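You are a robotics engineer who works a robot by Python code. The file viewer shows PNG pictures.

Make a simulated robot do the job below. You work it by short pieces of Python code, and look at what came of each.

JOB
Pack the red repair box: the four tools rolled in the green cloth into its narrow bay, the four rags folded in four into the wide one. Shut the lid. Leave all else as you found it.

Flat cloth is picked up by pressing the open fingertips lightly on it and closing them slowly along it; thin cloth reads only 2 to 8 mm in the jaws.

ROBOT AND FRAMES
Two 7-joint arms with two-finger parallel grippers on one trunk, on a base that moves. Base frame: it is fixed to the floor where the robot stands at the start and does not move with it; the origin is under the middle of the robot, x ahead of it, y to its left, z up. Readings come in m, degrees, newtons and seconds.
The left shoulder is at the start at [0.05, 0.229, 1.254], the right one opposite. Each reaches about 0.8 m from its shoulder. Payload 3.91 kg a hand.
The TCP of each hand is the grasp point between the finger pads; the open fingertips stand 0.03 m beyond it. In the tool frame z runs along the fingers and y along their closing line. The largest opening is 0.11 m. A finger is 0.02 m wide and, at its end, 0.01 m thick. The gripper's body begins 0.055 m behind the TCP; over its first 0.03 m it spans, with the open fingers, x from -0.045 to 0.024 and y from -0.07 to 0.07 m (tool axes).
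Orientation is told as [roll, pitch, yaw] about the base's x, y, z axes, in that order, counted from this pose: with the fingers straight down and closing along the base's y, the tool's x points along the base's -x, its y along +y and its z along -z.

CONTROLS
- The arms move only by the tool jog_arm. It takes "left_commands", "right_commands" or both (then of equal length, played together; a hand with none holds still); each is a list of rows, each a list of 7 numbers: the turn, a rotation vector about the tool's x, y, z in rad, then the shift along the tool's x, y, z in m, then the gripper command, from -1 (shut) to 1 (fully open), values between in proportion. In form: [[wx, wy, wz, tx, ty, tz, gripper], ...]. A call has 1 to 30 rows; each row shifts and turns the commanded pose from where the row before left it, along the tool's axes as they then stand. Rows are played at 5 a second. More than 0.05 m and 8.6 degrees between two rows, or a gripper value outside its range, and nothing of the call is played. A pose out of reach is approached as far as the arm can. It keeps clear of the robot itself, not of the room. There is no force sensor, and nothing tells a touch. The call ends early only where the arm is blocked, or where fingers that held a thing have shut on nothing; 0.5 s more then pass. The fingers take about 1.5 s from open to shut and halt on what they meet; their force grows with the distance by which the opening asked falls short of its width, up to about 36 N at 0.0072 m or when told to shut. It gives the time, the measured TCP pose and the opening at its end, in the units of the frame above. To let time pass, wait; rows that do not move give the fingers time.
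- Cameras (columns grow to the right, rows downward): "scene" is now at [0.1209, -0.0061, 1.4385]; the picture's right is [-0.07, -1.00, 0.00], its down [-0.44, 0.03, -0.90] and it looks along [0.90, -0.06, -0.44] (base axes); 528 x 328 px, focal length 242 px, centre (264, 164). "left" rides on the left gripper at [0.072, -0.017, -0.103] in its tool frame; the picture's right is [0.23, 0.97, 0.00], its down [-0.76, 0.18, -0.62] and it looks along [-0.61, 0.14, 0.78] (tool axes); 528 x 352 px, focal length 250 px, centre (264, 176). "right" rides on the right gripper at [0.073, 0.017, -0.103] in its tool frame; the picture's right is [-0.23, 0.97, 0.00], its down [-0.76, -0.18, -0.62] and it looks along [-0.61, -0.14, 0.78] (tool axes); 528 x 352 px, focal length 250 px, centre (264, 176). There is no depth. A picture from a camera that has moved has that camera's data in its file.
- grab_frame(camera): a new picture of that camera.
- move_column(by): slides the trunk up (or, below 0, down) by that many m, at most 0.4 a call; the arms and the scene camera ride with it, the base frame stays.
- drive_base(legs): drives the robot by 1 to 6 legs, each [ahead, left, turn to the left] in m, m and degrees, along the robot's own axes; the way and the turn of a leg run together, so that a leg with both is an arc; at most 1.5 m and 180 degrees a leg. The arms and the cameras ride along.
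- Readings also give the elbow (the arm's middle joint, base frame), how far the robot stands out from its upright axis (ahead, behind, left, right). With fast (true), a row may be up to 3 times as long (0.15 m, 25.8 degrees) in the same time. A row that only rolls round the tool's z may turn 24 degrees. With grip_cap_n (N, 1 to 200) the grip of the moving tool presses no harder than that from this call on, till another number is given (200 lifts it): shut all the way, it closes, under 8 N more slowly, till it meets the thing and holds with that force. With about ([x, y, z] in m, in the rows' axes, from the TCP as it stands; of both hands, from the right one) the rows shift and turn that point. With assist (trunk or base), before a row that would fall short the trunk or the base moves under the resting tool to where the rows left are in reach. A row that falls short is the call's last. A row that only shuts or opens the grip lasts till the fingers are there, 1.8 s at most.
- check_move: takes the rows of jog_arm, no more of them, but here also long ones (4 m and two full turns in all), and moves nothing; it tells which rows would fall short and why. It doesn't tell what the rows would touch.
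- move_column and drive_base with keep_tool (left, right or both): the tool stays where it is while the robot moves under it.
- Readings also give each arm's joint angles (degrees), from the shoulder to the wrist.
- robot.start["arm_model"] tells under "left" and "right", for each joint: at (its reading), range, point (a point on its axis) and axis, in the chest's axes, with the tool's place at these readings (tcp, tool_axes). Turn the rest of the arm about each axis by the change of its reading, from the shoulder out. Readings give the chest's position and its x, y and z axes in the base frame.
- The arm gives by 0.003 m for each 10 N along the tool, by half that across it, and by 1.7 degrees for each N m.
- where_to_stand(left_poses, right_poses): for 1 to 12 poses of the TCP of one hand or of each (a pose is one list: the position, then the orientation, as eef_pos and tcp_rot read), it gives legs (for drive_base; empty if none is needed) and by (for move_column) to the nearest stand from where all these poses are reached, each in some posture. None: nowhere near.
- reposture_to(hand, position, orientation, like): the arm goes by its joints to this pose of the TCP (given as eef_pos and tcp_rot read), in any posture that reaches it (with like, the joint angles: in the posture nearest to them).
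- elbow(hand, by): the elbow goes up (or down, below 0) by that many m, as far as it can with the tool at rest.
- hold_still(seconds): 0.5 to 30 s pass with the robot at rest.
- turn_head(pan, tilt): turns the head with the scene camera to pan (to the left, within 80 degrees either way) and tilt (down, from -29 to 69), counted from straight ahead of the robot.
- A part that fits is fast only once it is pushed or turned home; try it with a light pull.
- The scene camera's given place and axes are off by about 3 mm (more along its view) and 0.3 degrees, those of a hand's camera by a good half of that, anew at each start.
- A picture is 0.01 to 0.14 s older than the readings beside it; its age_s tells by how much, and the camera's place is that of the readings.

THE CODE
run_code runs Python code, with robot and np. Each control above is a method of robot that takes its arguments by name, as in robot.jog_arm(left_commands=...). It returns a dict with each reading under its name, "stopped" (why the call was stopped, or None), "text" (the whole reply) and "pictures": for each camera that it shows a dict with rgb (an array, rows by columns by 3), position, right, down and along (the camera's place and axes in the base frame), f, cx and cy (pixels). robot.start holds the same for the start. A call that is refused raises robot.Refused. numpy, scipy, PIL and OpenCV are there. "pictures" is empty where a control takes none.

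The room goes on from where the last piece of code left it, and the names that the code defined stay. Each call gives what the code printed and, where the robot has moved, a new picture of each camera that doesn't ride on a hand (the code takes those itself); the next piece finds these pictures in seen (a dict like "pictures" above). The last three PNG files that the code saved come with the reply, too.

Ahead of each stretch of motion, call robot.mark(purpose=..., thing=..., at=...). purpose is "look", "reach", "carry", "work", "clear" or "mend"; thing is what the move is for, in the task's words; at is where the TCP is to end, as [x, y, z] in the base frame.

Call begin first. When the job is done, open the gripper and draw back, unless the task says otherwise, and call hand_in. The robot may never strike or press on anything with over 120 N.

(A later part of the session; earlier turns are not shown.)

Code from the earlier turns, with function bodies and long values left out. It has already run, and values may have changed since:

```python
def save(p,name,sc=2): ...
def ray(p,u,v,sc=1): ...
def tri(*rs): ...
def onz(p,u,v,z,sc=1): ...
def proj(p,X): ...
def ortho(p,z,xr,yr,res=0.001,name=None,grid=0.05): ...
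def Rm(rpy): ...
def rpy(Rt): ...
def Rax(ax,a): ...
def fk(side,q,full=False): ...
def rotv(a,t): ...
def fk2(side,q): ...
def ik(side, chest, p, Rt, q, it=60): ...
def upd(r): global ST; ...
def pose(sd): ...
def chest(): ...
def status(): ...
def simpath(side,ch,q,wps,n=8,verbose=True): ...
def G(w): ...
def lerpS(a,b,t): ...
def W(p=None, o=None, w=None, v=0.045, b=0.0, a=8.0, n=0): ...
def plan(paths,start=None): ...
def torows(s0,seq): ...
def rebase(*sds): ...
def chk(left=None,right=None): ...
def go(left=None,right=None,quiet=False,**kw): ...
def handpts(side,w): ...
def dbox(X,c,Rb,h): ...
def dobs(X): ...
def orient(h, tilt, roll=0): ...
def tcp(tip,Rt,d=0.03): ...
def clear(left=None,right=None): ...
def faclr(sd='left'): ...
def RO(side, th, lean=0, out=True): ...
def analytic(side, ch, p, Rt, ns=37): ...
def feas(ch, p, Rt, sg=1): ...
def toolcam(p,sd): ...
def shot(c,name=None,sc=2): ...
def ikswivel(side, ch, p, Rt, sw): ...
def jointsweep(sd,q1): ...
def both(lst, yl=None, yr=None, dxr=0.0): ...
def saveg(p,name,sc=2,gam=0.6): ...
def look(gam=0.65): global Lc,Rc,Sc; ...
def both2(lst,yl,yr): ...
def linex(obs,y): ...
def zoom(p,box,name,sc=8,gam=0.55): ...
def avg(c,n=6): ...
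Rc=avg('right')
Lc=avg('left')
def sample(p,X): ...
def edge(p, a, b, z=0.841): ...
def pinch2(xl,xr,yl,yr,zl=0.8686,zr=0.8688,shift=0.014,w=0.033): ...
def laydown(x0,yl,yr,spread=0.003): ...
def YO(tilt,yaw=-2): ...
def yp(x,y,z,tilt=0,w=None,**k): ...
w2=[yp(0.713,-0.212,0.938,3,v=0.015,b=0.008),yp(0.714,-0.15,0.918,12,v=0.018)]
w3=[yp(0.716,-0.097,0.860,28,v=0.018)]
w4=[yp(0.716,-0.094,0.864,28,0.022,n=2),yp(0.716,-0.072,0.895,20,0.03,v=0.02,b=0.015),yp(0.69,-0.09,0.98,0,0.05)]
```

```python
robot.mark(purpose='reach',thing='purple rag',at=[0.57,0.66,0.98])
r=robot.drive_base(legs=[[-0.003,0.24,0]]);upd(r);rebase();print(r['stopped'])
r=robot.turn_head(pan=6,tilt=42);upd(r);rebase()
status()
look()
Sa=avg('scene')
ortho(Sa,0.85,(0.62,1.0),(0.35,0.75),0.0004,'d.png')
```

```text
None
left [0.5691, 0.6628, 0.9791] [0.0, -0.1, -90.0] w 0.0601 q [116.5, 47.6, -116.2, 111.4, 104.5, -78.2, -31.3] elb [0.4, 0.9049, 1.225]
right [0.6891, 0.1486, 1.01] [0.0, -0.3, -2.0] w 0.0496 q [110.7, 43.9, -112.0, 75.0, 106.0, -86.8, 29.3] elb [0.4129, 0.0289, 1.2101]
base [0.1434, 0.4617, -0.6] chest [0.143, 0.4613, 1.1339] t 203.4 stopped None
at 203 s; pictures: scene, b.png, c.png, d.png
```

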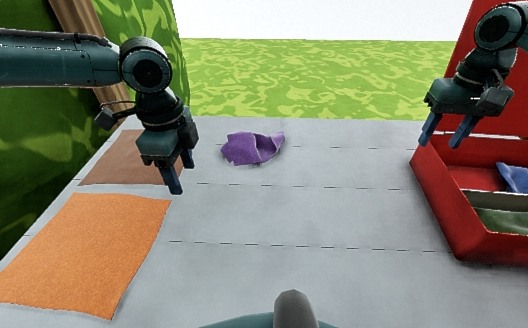

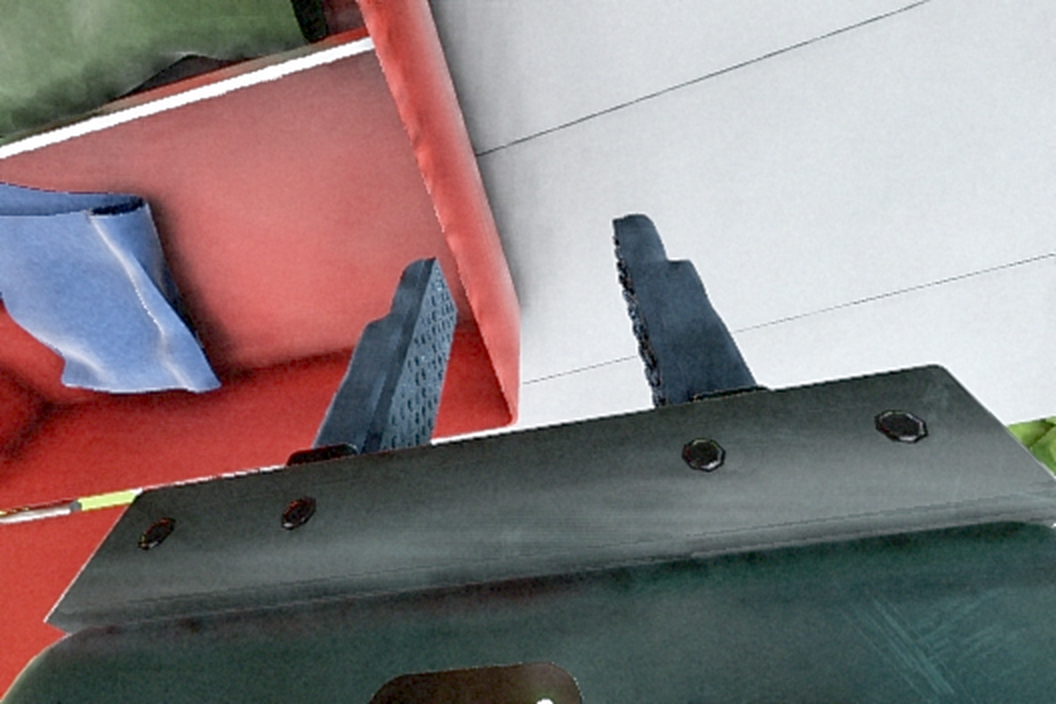

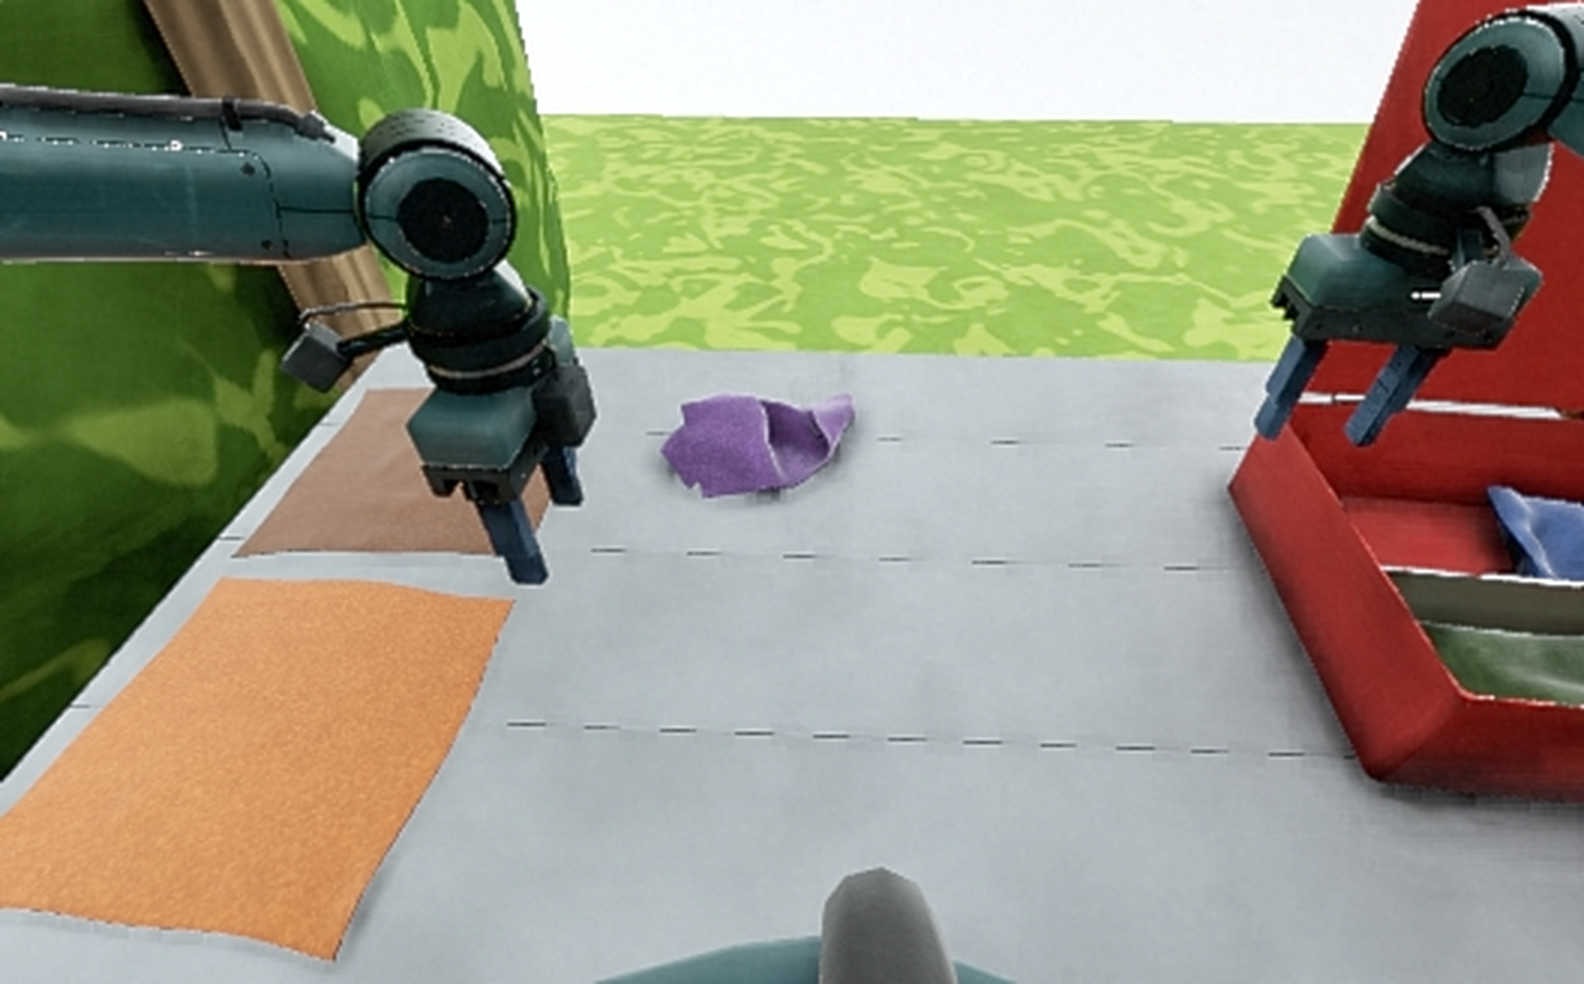

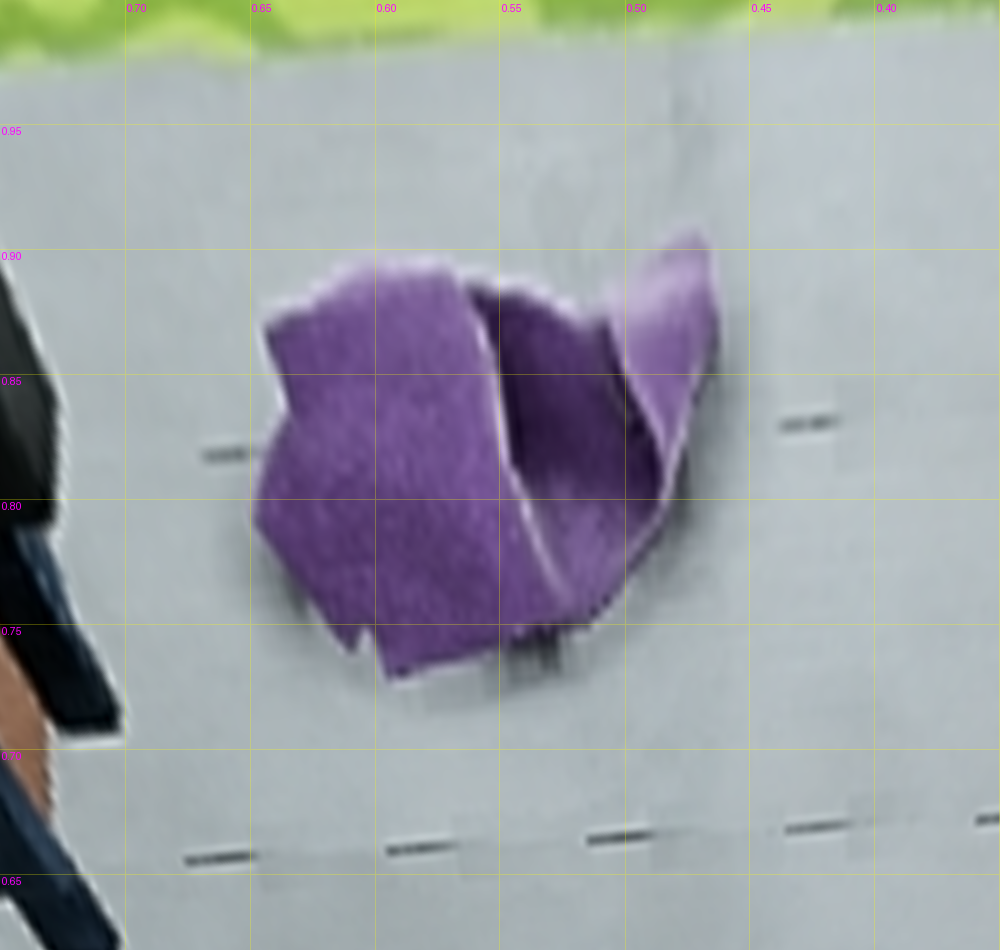

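```python
wl=[W([0.74,0.645,0.985],RO('left',-10),0.05)]
wr=[W([0.70,0.25,1.01],Rm([0,0,30]),0.05,b=0.04,a=8.5),W([0.735,0.44,0.985],RO('right',-10),0.05,a=8.5)]
r=chk(wl,wr);clear(wl,wr)
if 'every row' in r['text']:
    robot.mark(purpose='reach',thing='purple rag',at=[0.74,0.645,0.985])
    go(wl,wr)
    look(0.6)
```

```text
rows 5 | every row is in reach
left box clr 0.487 at row 4/5 body over table 0.189 tips 0.1089
right box clr 0.047 at row 0/5 body over table 0.225 tips 0.1400
left rows 5 [0.74   0.6449 0.9856] [10.1, 0.0, -90.1] err mm [ 0.  -0.1  0.6] deg 0.1 w 0.0499 q [107.2, 28.8, -112.5, 72.6, 102.1, -73.9, -48.8] elb [0.4661, 0.821, 1.21] cz 1.1342 t 205.3
right rows 5 [0.6996 0.2497 1.0103] [-0.1, 0.1, 30.1] err mm [-0.4 -0.3  0.3] deg 0.2 w 0.0496 q [107.8, 32.0, -108.0, 73.2, 106.8, -86.8, 7.6] elb [0.451, 0.0818, 1.2119] cz 1.1342 t 205.3
at 205 s; pictures: scene, a.png, b.png, c.png
```

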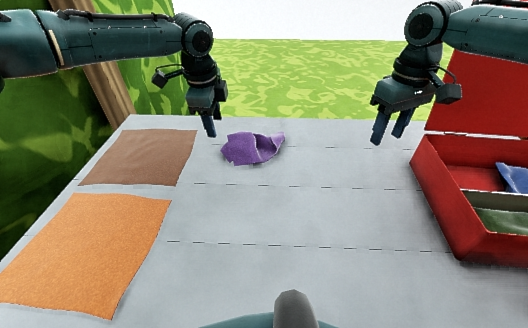

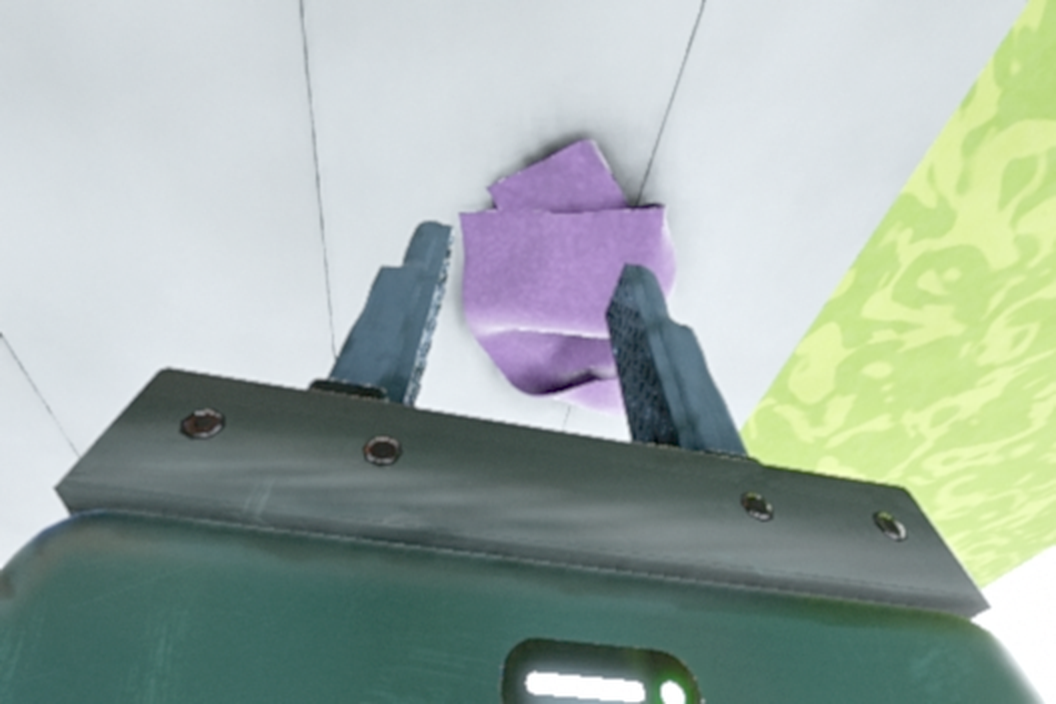

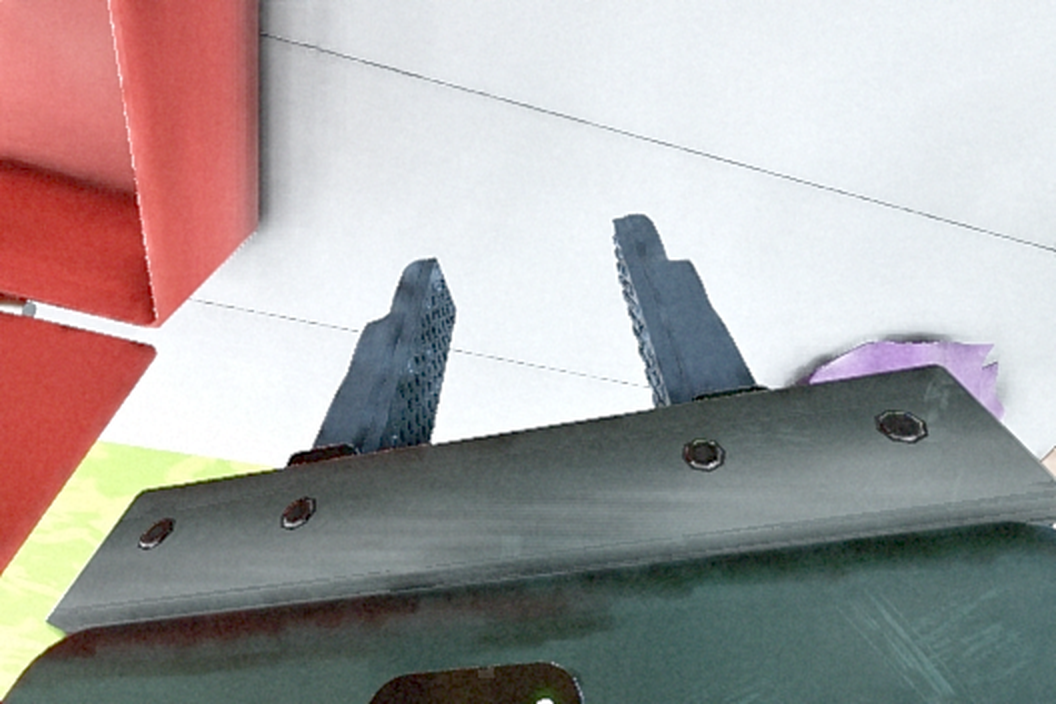

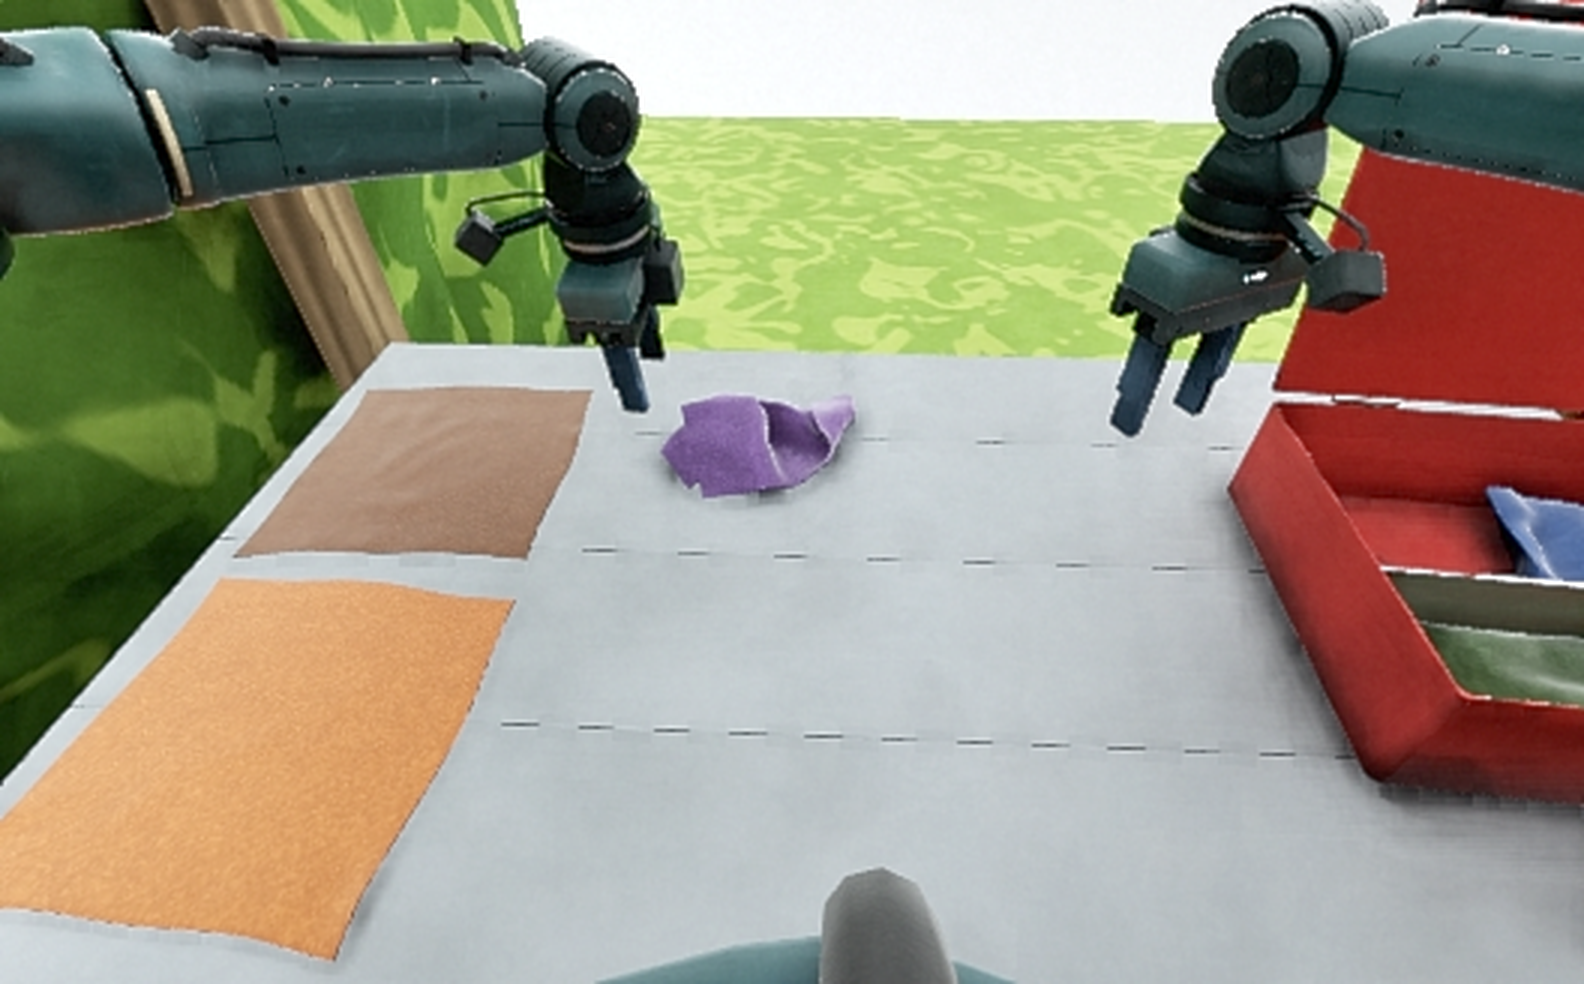

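```python
wr=[W([0.74,0.44,0.985],RO('right',-10),0.05,a=8.5)]
r=chk(None,wr)
if 'every row' in r['text']:
    robot.mark(purpose='reach',thing='purple rag',at=[0.74,0.44,0.985])
    go(None,wr)
La=avg('left');Ra=avg('right');Sa=avg('scene')
zoom(La,(200,50,370,220),'a.png',6,0.7)
saveg(Ra,'b.png',2,0.7)
zoom(Sa,(205,115,300,180),'c.png',12,0.7)
```

```text
rows 8 | every row is in reach
right rows 8 [0.7403 0.439  0.9856] [-10.1, 0.2, 89.8] err mm [ 0.3 -1.   0.6] deg 0.3 w 0.0496 q [101.3, 4.2, -104.2, 55.8, 98.9, -79.2, -39.7] elb [0.497, 0.226, 1.1898] cz 1.1343 t 207.4
at 207 s; pictures: scene, a.png, b.png, c.png
```

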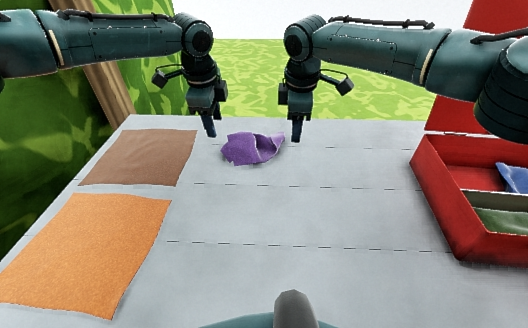

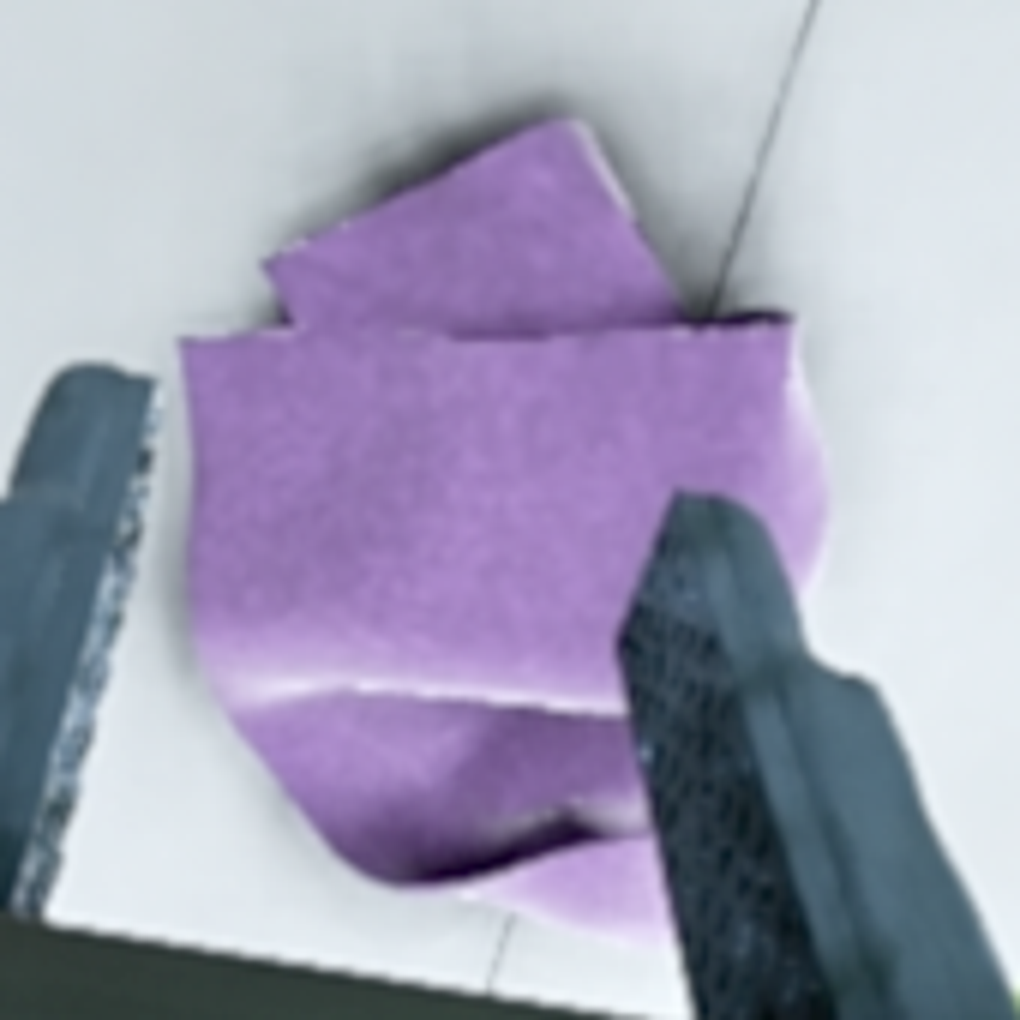

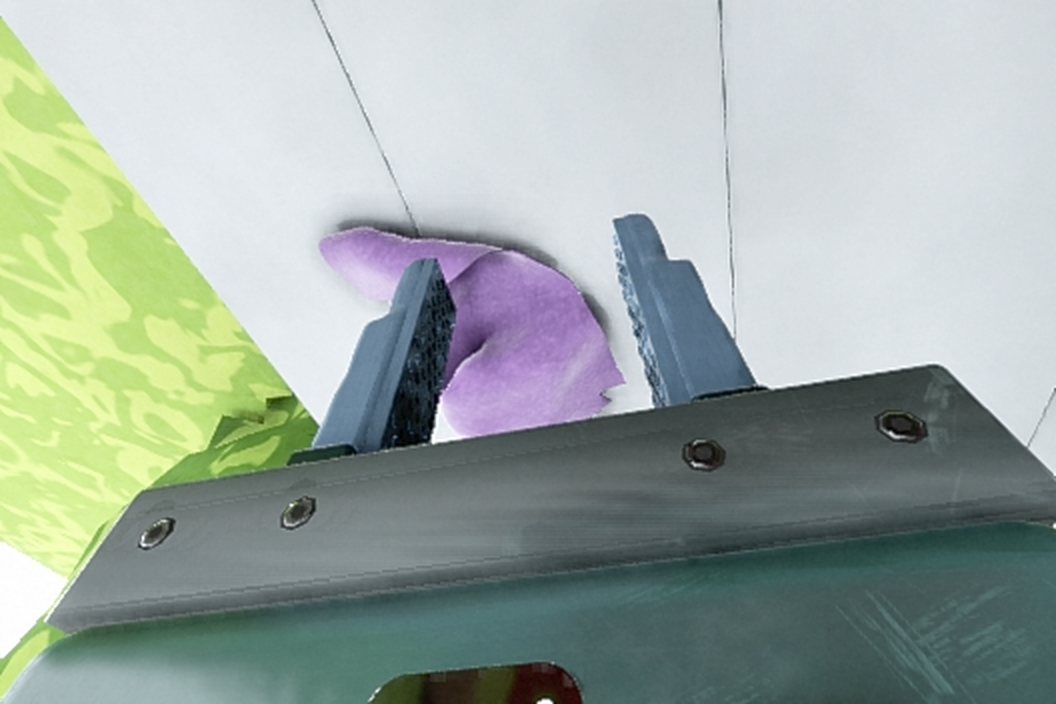

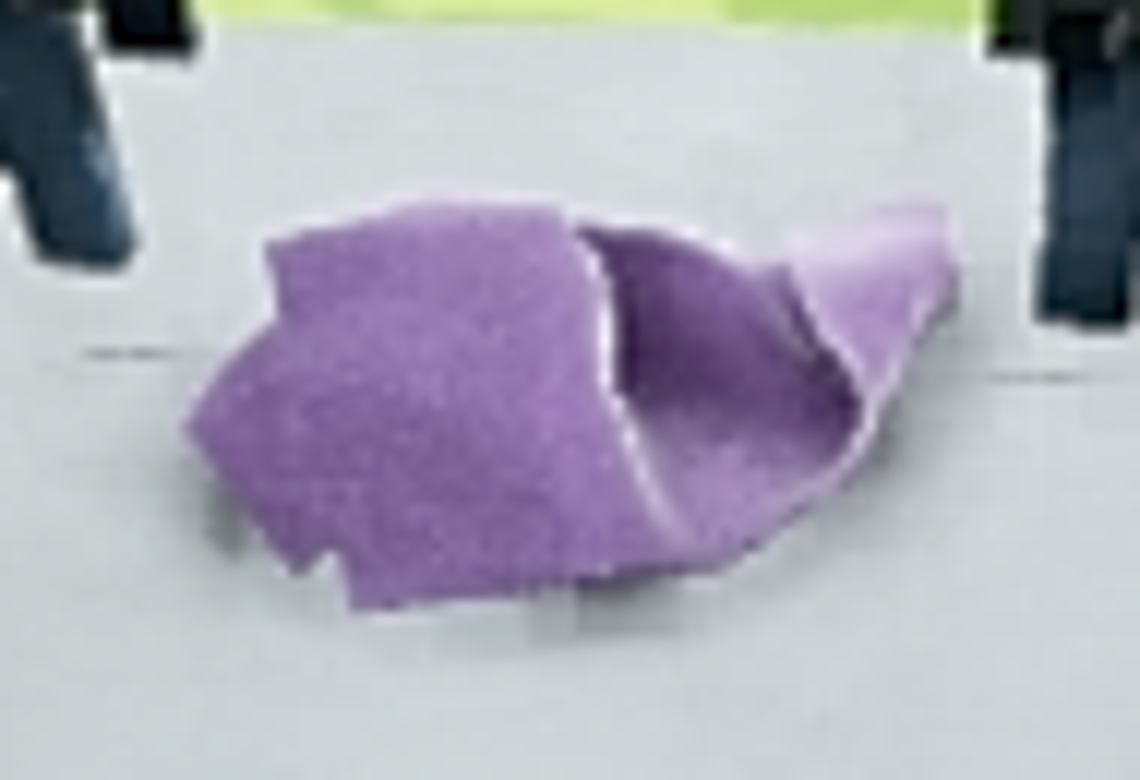

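```python
Lz=lambda u,v:ray(La,200+u/6,50+v/6)
Sz=lambda u,v:ray(Sa,205+u/12,115+v/12)
Rz=lambda u,v:ray(Ra,u/2,v/2)
print('A LR',tri(Lz(182,340),Rz(625,382)),'LS',tri(Lz(182,340),Sz(350,610)))
print('B LR',tri(Lz(262,262),Rz(611,398)),'LS',tri(Lz(262,262),Sz(295,575)))
print('C',tri(Lz(572,120),Sz(187,428)))
print('D',tri(Lz(792,318),Sz(266,245)))
print('E',tri(Rz(320,245),Sz(940,205)))
print('F',tri(Rz(500,250),Sz(862,410)),tri(Rz(500,250),Lz(420,880)))
ortho(La,0.855,(0.68,0.94),(0.42,0.70),0.0003,'a.png')
ortho(Ra,0.855,(0.68,0.94),(0.42,0.70),0.0003,'b.png')
zoom(Ra,(140,90,330,230),'c.png',6,1.0)
```

```text
A LR (array([0.7374, 0.6052, 0.8308]), [0.0006, 0.0006]) LS (array([0.7397, 0.6018, 0.8337]), [0.0053, 0.0053])
B LR (array([0.7491, 0.6211, 0.8296]), [0.0005, 0.0005]) LS (array([0.7515, 0.6175, 0.8327]), [0.0054, 0.0054])
C (array([0.7962, 0.6524, 0.8392]), [0.0047, 0.0047])
D (array([0.8324, 0.6366, 0.8687]), [0.005, 0.005])
E (array([0.889 , 0.4663, 0.8568]), [0.0008, 0.0008])
F (array([0.7852, 0.4801, 0.868 ]), [0.0027, 0.0027]) (array([0.7999, 0.4907, 0.8451]), [0.0075, 0.0075])
at 207 s; pictures: a.png, b.png, c.png
```

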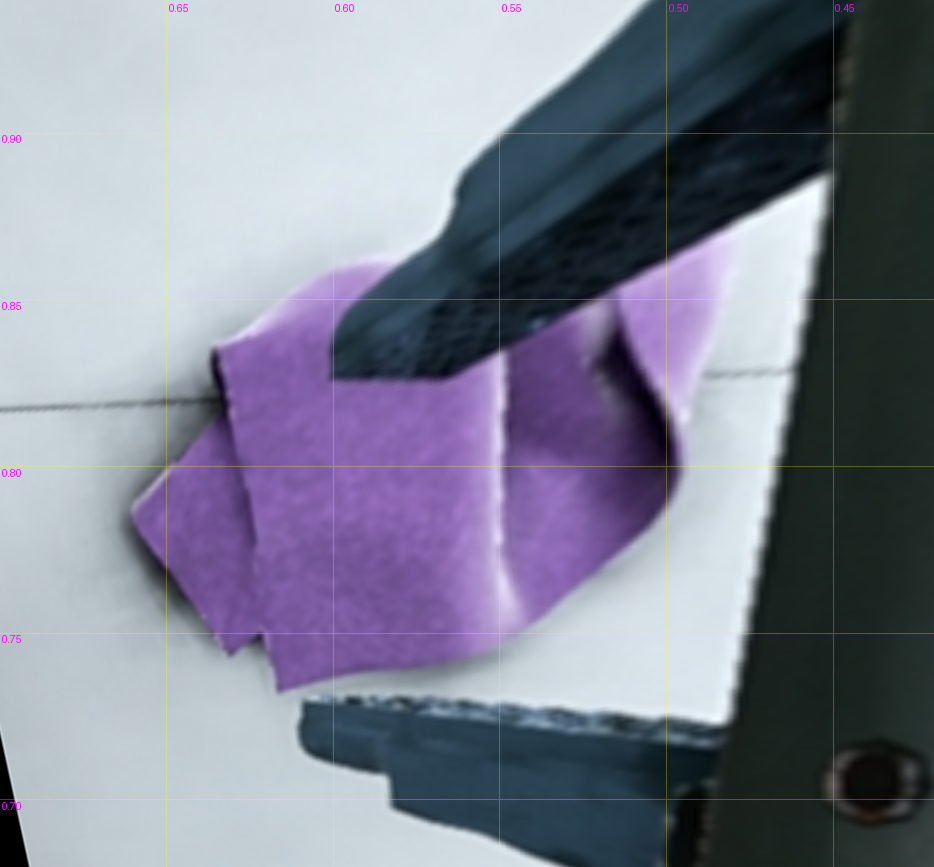

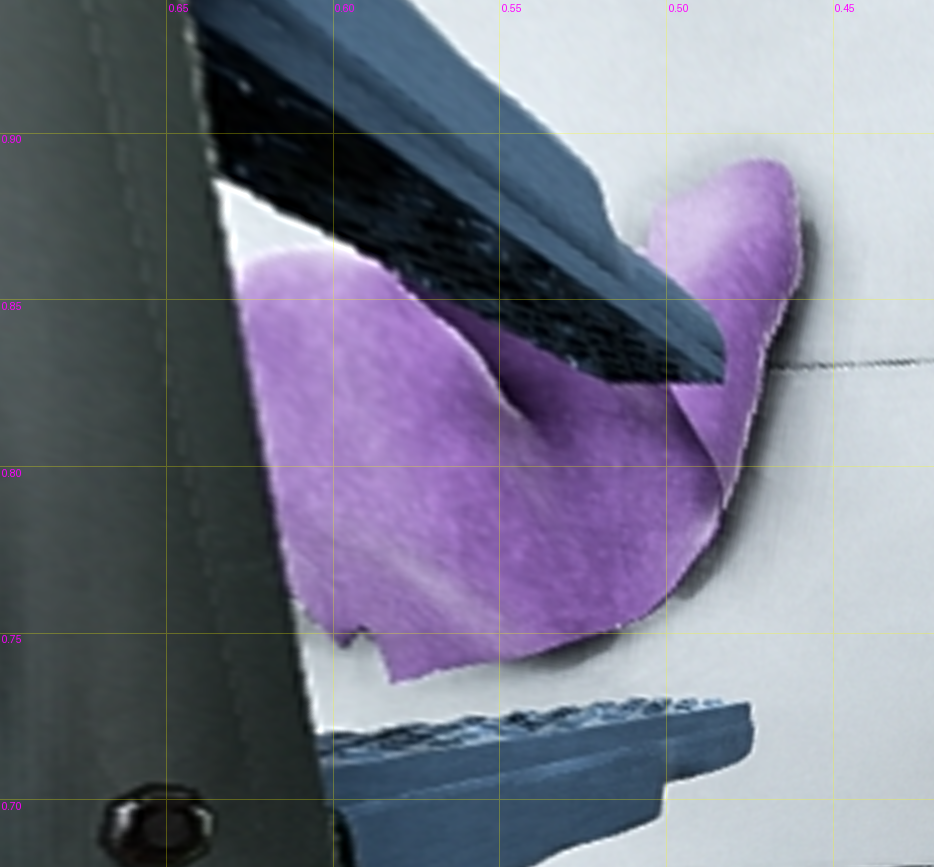

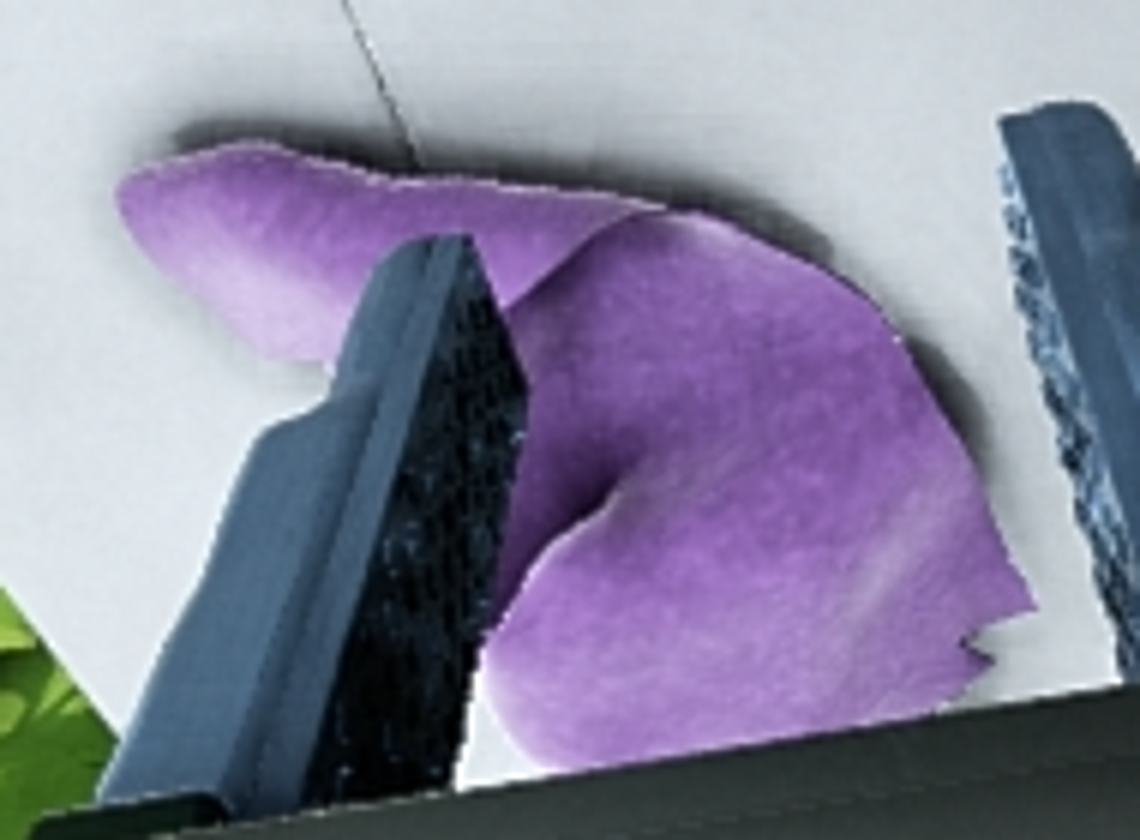

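```python
o,d=Lz(182,340);print('A',o+d*(0.843-o[2])/d[2])
o,d=Lz(262,262);print('B',o+d*(0.843-o[2])/d[2])
o,d=Lz(195,640);print('edge',o+d*(0.852-o[2])/d[2])
RA=Rm([0,0,7])
wl=[W([0.752,0.575,0.905],RA,0.052,a=12)]
wr=[W([0.64,0.36,0.985],RO('right',0),0.06)]
r=chk(wl,wr)
if 'every row' in r['text']:
    robot.mark(purpose='reach',thing='purple rag',at=[0.752,0.575,0.869])
    go(wl,wr,fast=True)
    look(0.7)
    ortho(Lc,0.845,(0.68,0.88),(0.48,0.68),0.0002,'b.png',0.02)
```

```text
A [0.73514137 0.61072367 0.843     ]
B [0.74614959 0.6262359  0.843     ]
edge [0.74500077 0.5554432  0.852     ]
rows 9 | every row is in reach
left rows 9 [0.7522 0.5741 0.9053] [-0.2, 0.1, 7.1] err mm [ 0.2 -0.9  0.3] deg 0.2 w 0.053 q [97.2, 10.5, -117.5, 49.6, 113.3, -75.2, 41.8] elb [0.502, 0.7271, 1.1639] cz 1.1341 t 209.9
right rows 9 [0.6405 0.3588 0.986 ] [0.0, 0.1, 90.0] err mm [ 0.5 -1.2  1. ] deg 0.1 w 0.0601 q [105.2, 25.5, -104.0, 87.3, 104.0, -83.6, -31.2] elb [0.4689, 0.114, 1.205] cz 1.1341 t 209.9
at 210 s; pictures: scene, a.png, c.png, b.png
```

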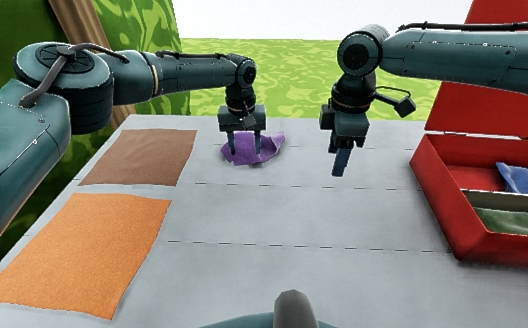

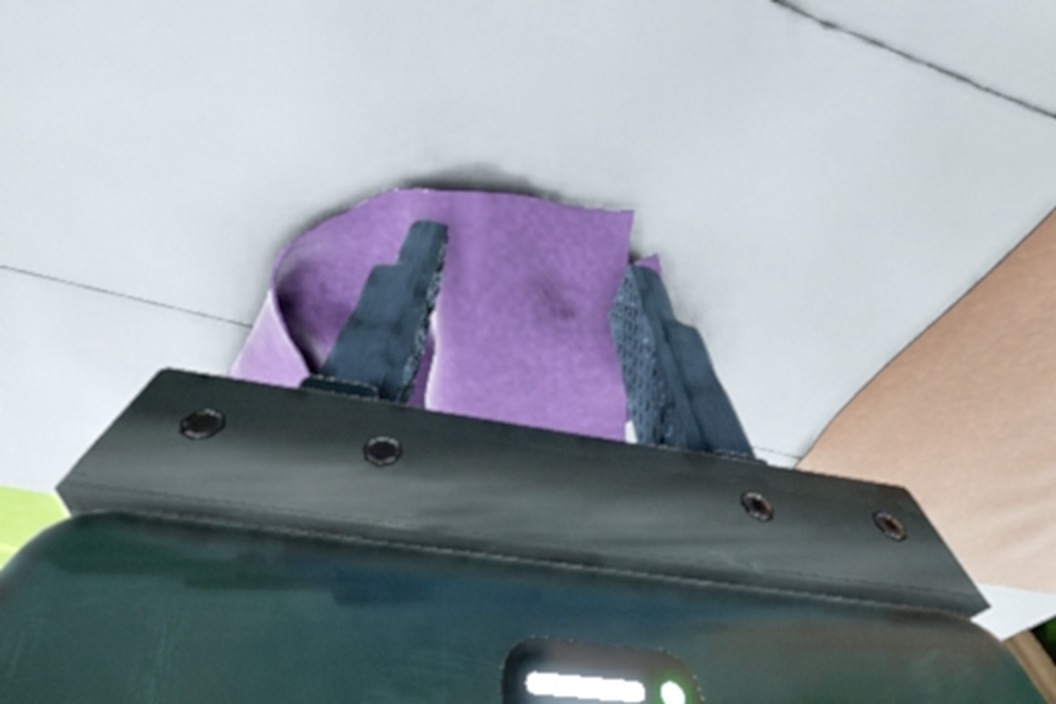

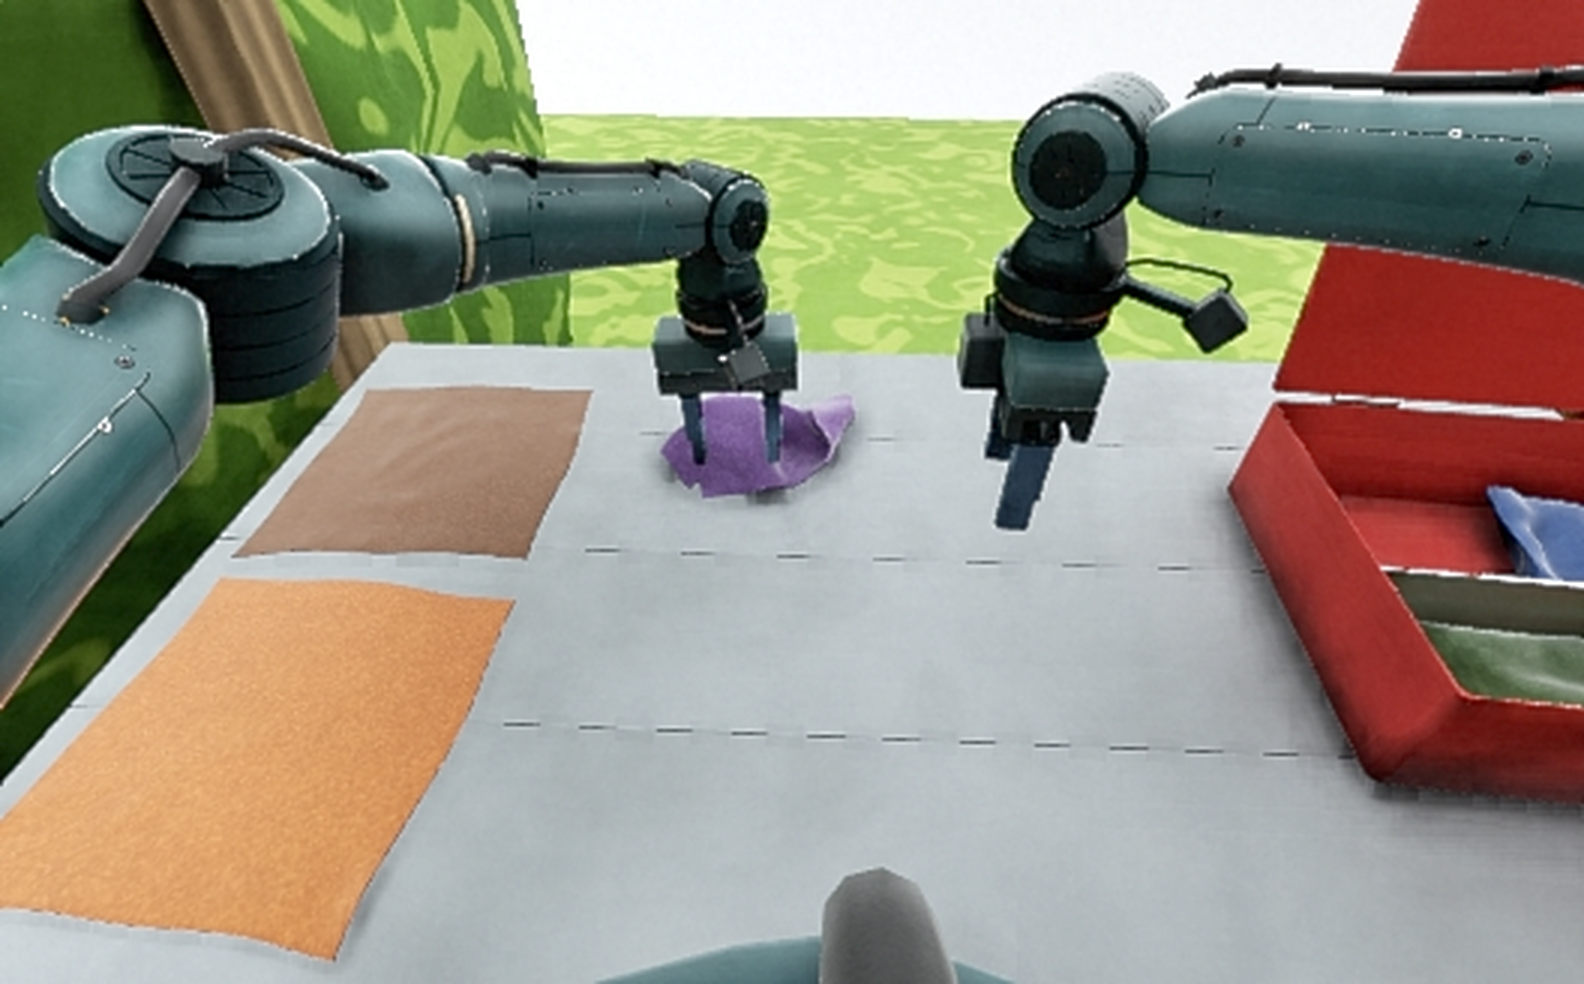

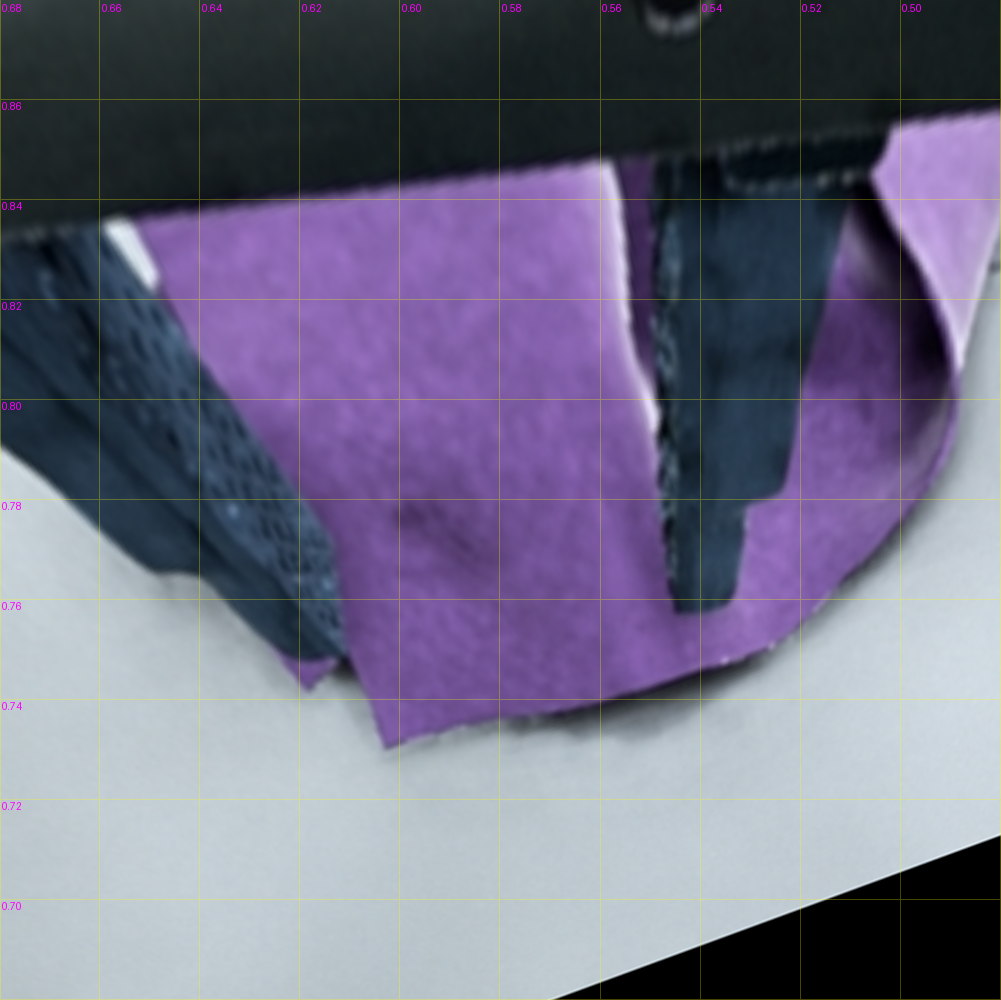

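```python
RA=Rm([0,0,12])
robot.mark(purpose='reach',thing='purple rag',at=[0.751,0.570,0.868])
go([W([0.751,0.570,0.878],RA,None,v=0.02,b=0.004),W([0.751,0.570,0.8682],RA,None,v=0.006)])
e=pose('left')[0][2]-0.8682
print(e)
if 0.0009<e<0.004:
    go([W(w=0.036,n=4),W(w=0.018,n=3),W(w=0.0)])
look(0.7)
```

```text
left rows 4 [0.751  0.57   0.8699] [0.0, -0.4, 12.1] err mm [0.  0.  1.7] deg 0.4 w 0.0499 q [93.5, 9.4, -118.0, 48.3, 111.3, -72.1, 47.4] elb [0.504, 0.7211, 1.1441] cz 1.1341 t 211.9
0.0017000000000000348
left rows 8 [0.7515 0.5693 0.8697] [0.1, 0.1, 11.9] err mm [ 0.5 -0.7  1.5] deg 0.2 w 0.0025 q [93.1, 8.9, -117.5, 47.1, 111.4, -72.8, 46.5] elb [0.5041, 0.718, 1.141] cz 1.1341 t 214.9
at 215 s; pictures: scene, a.png, b.png, c.png
```

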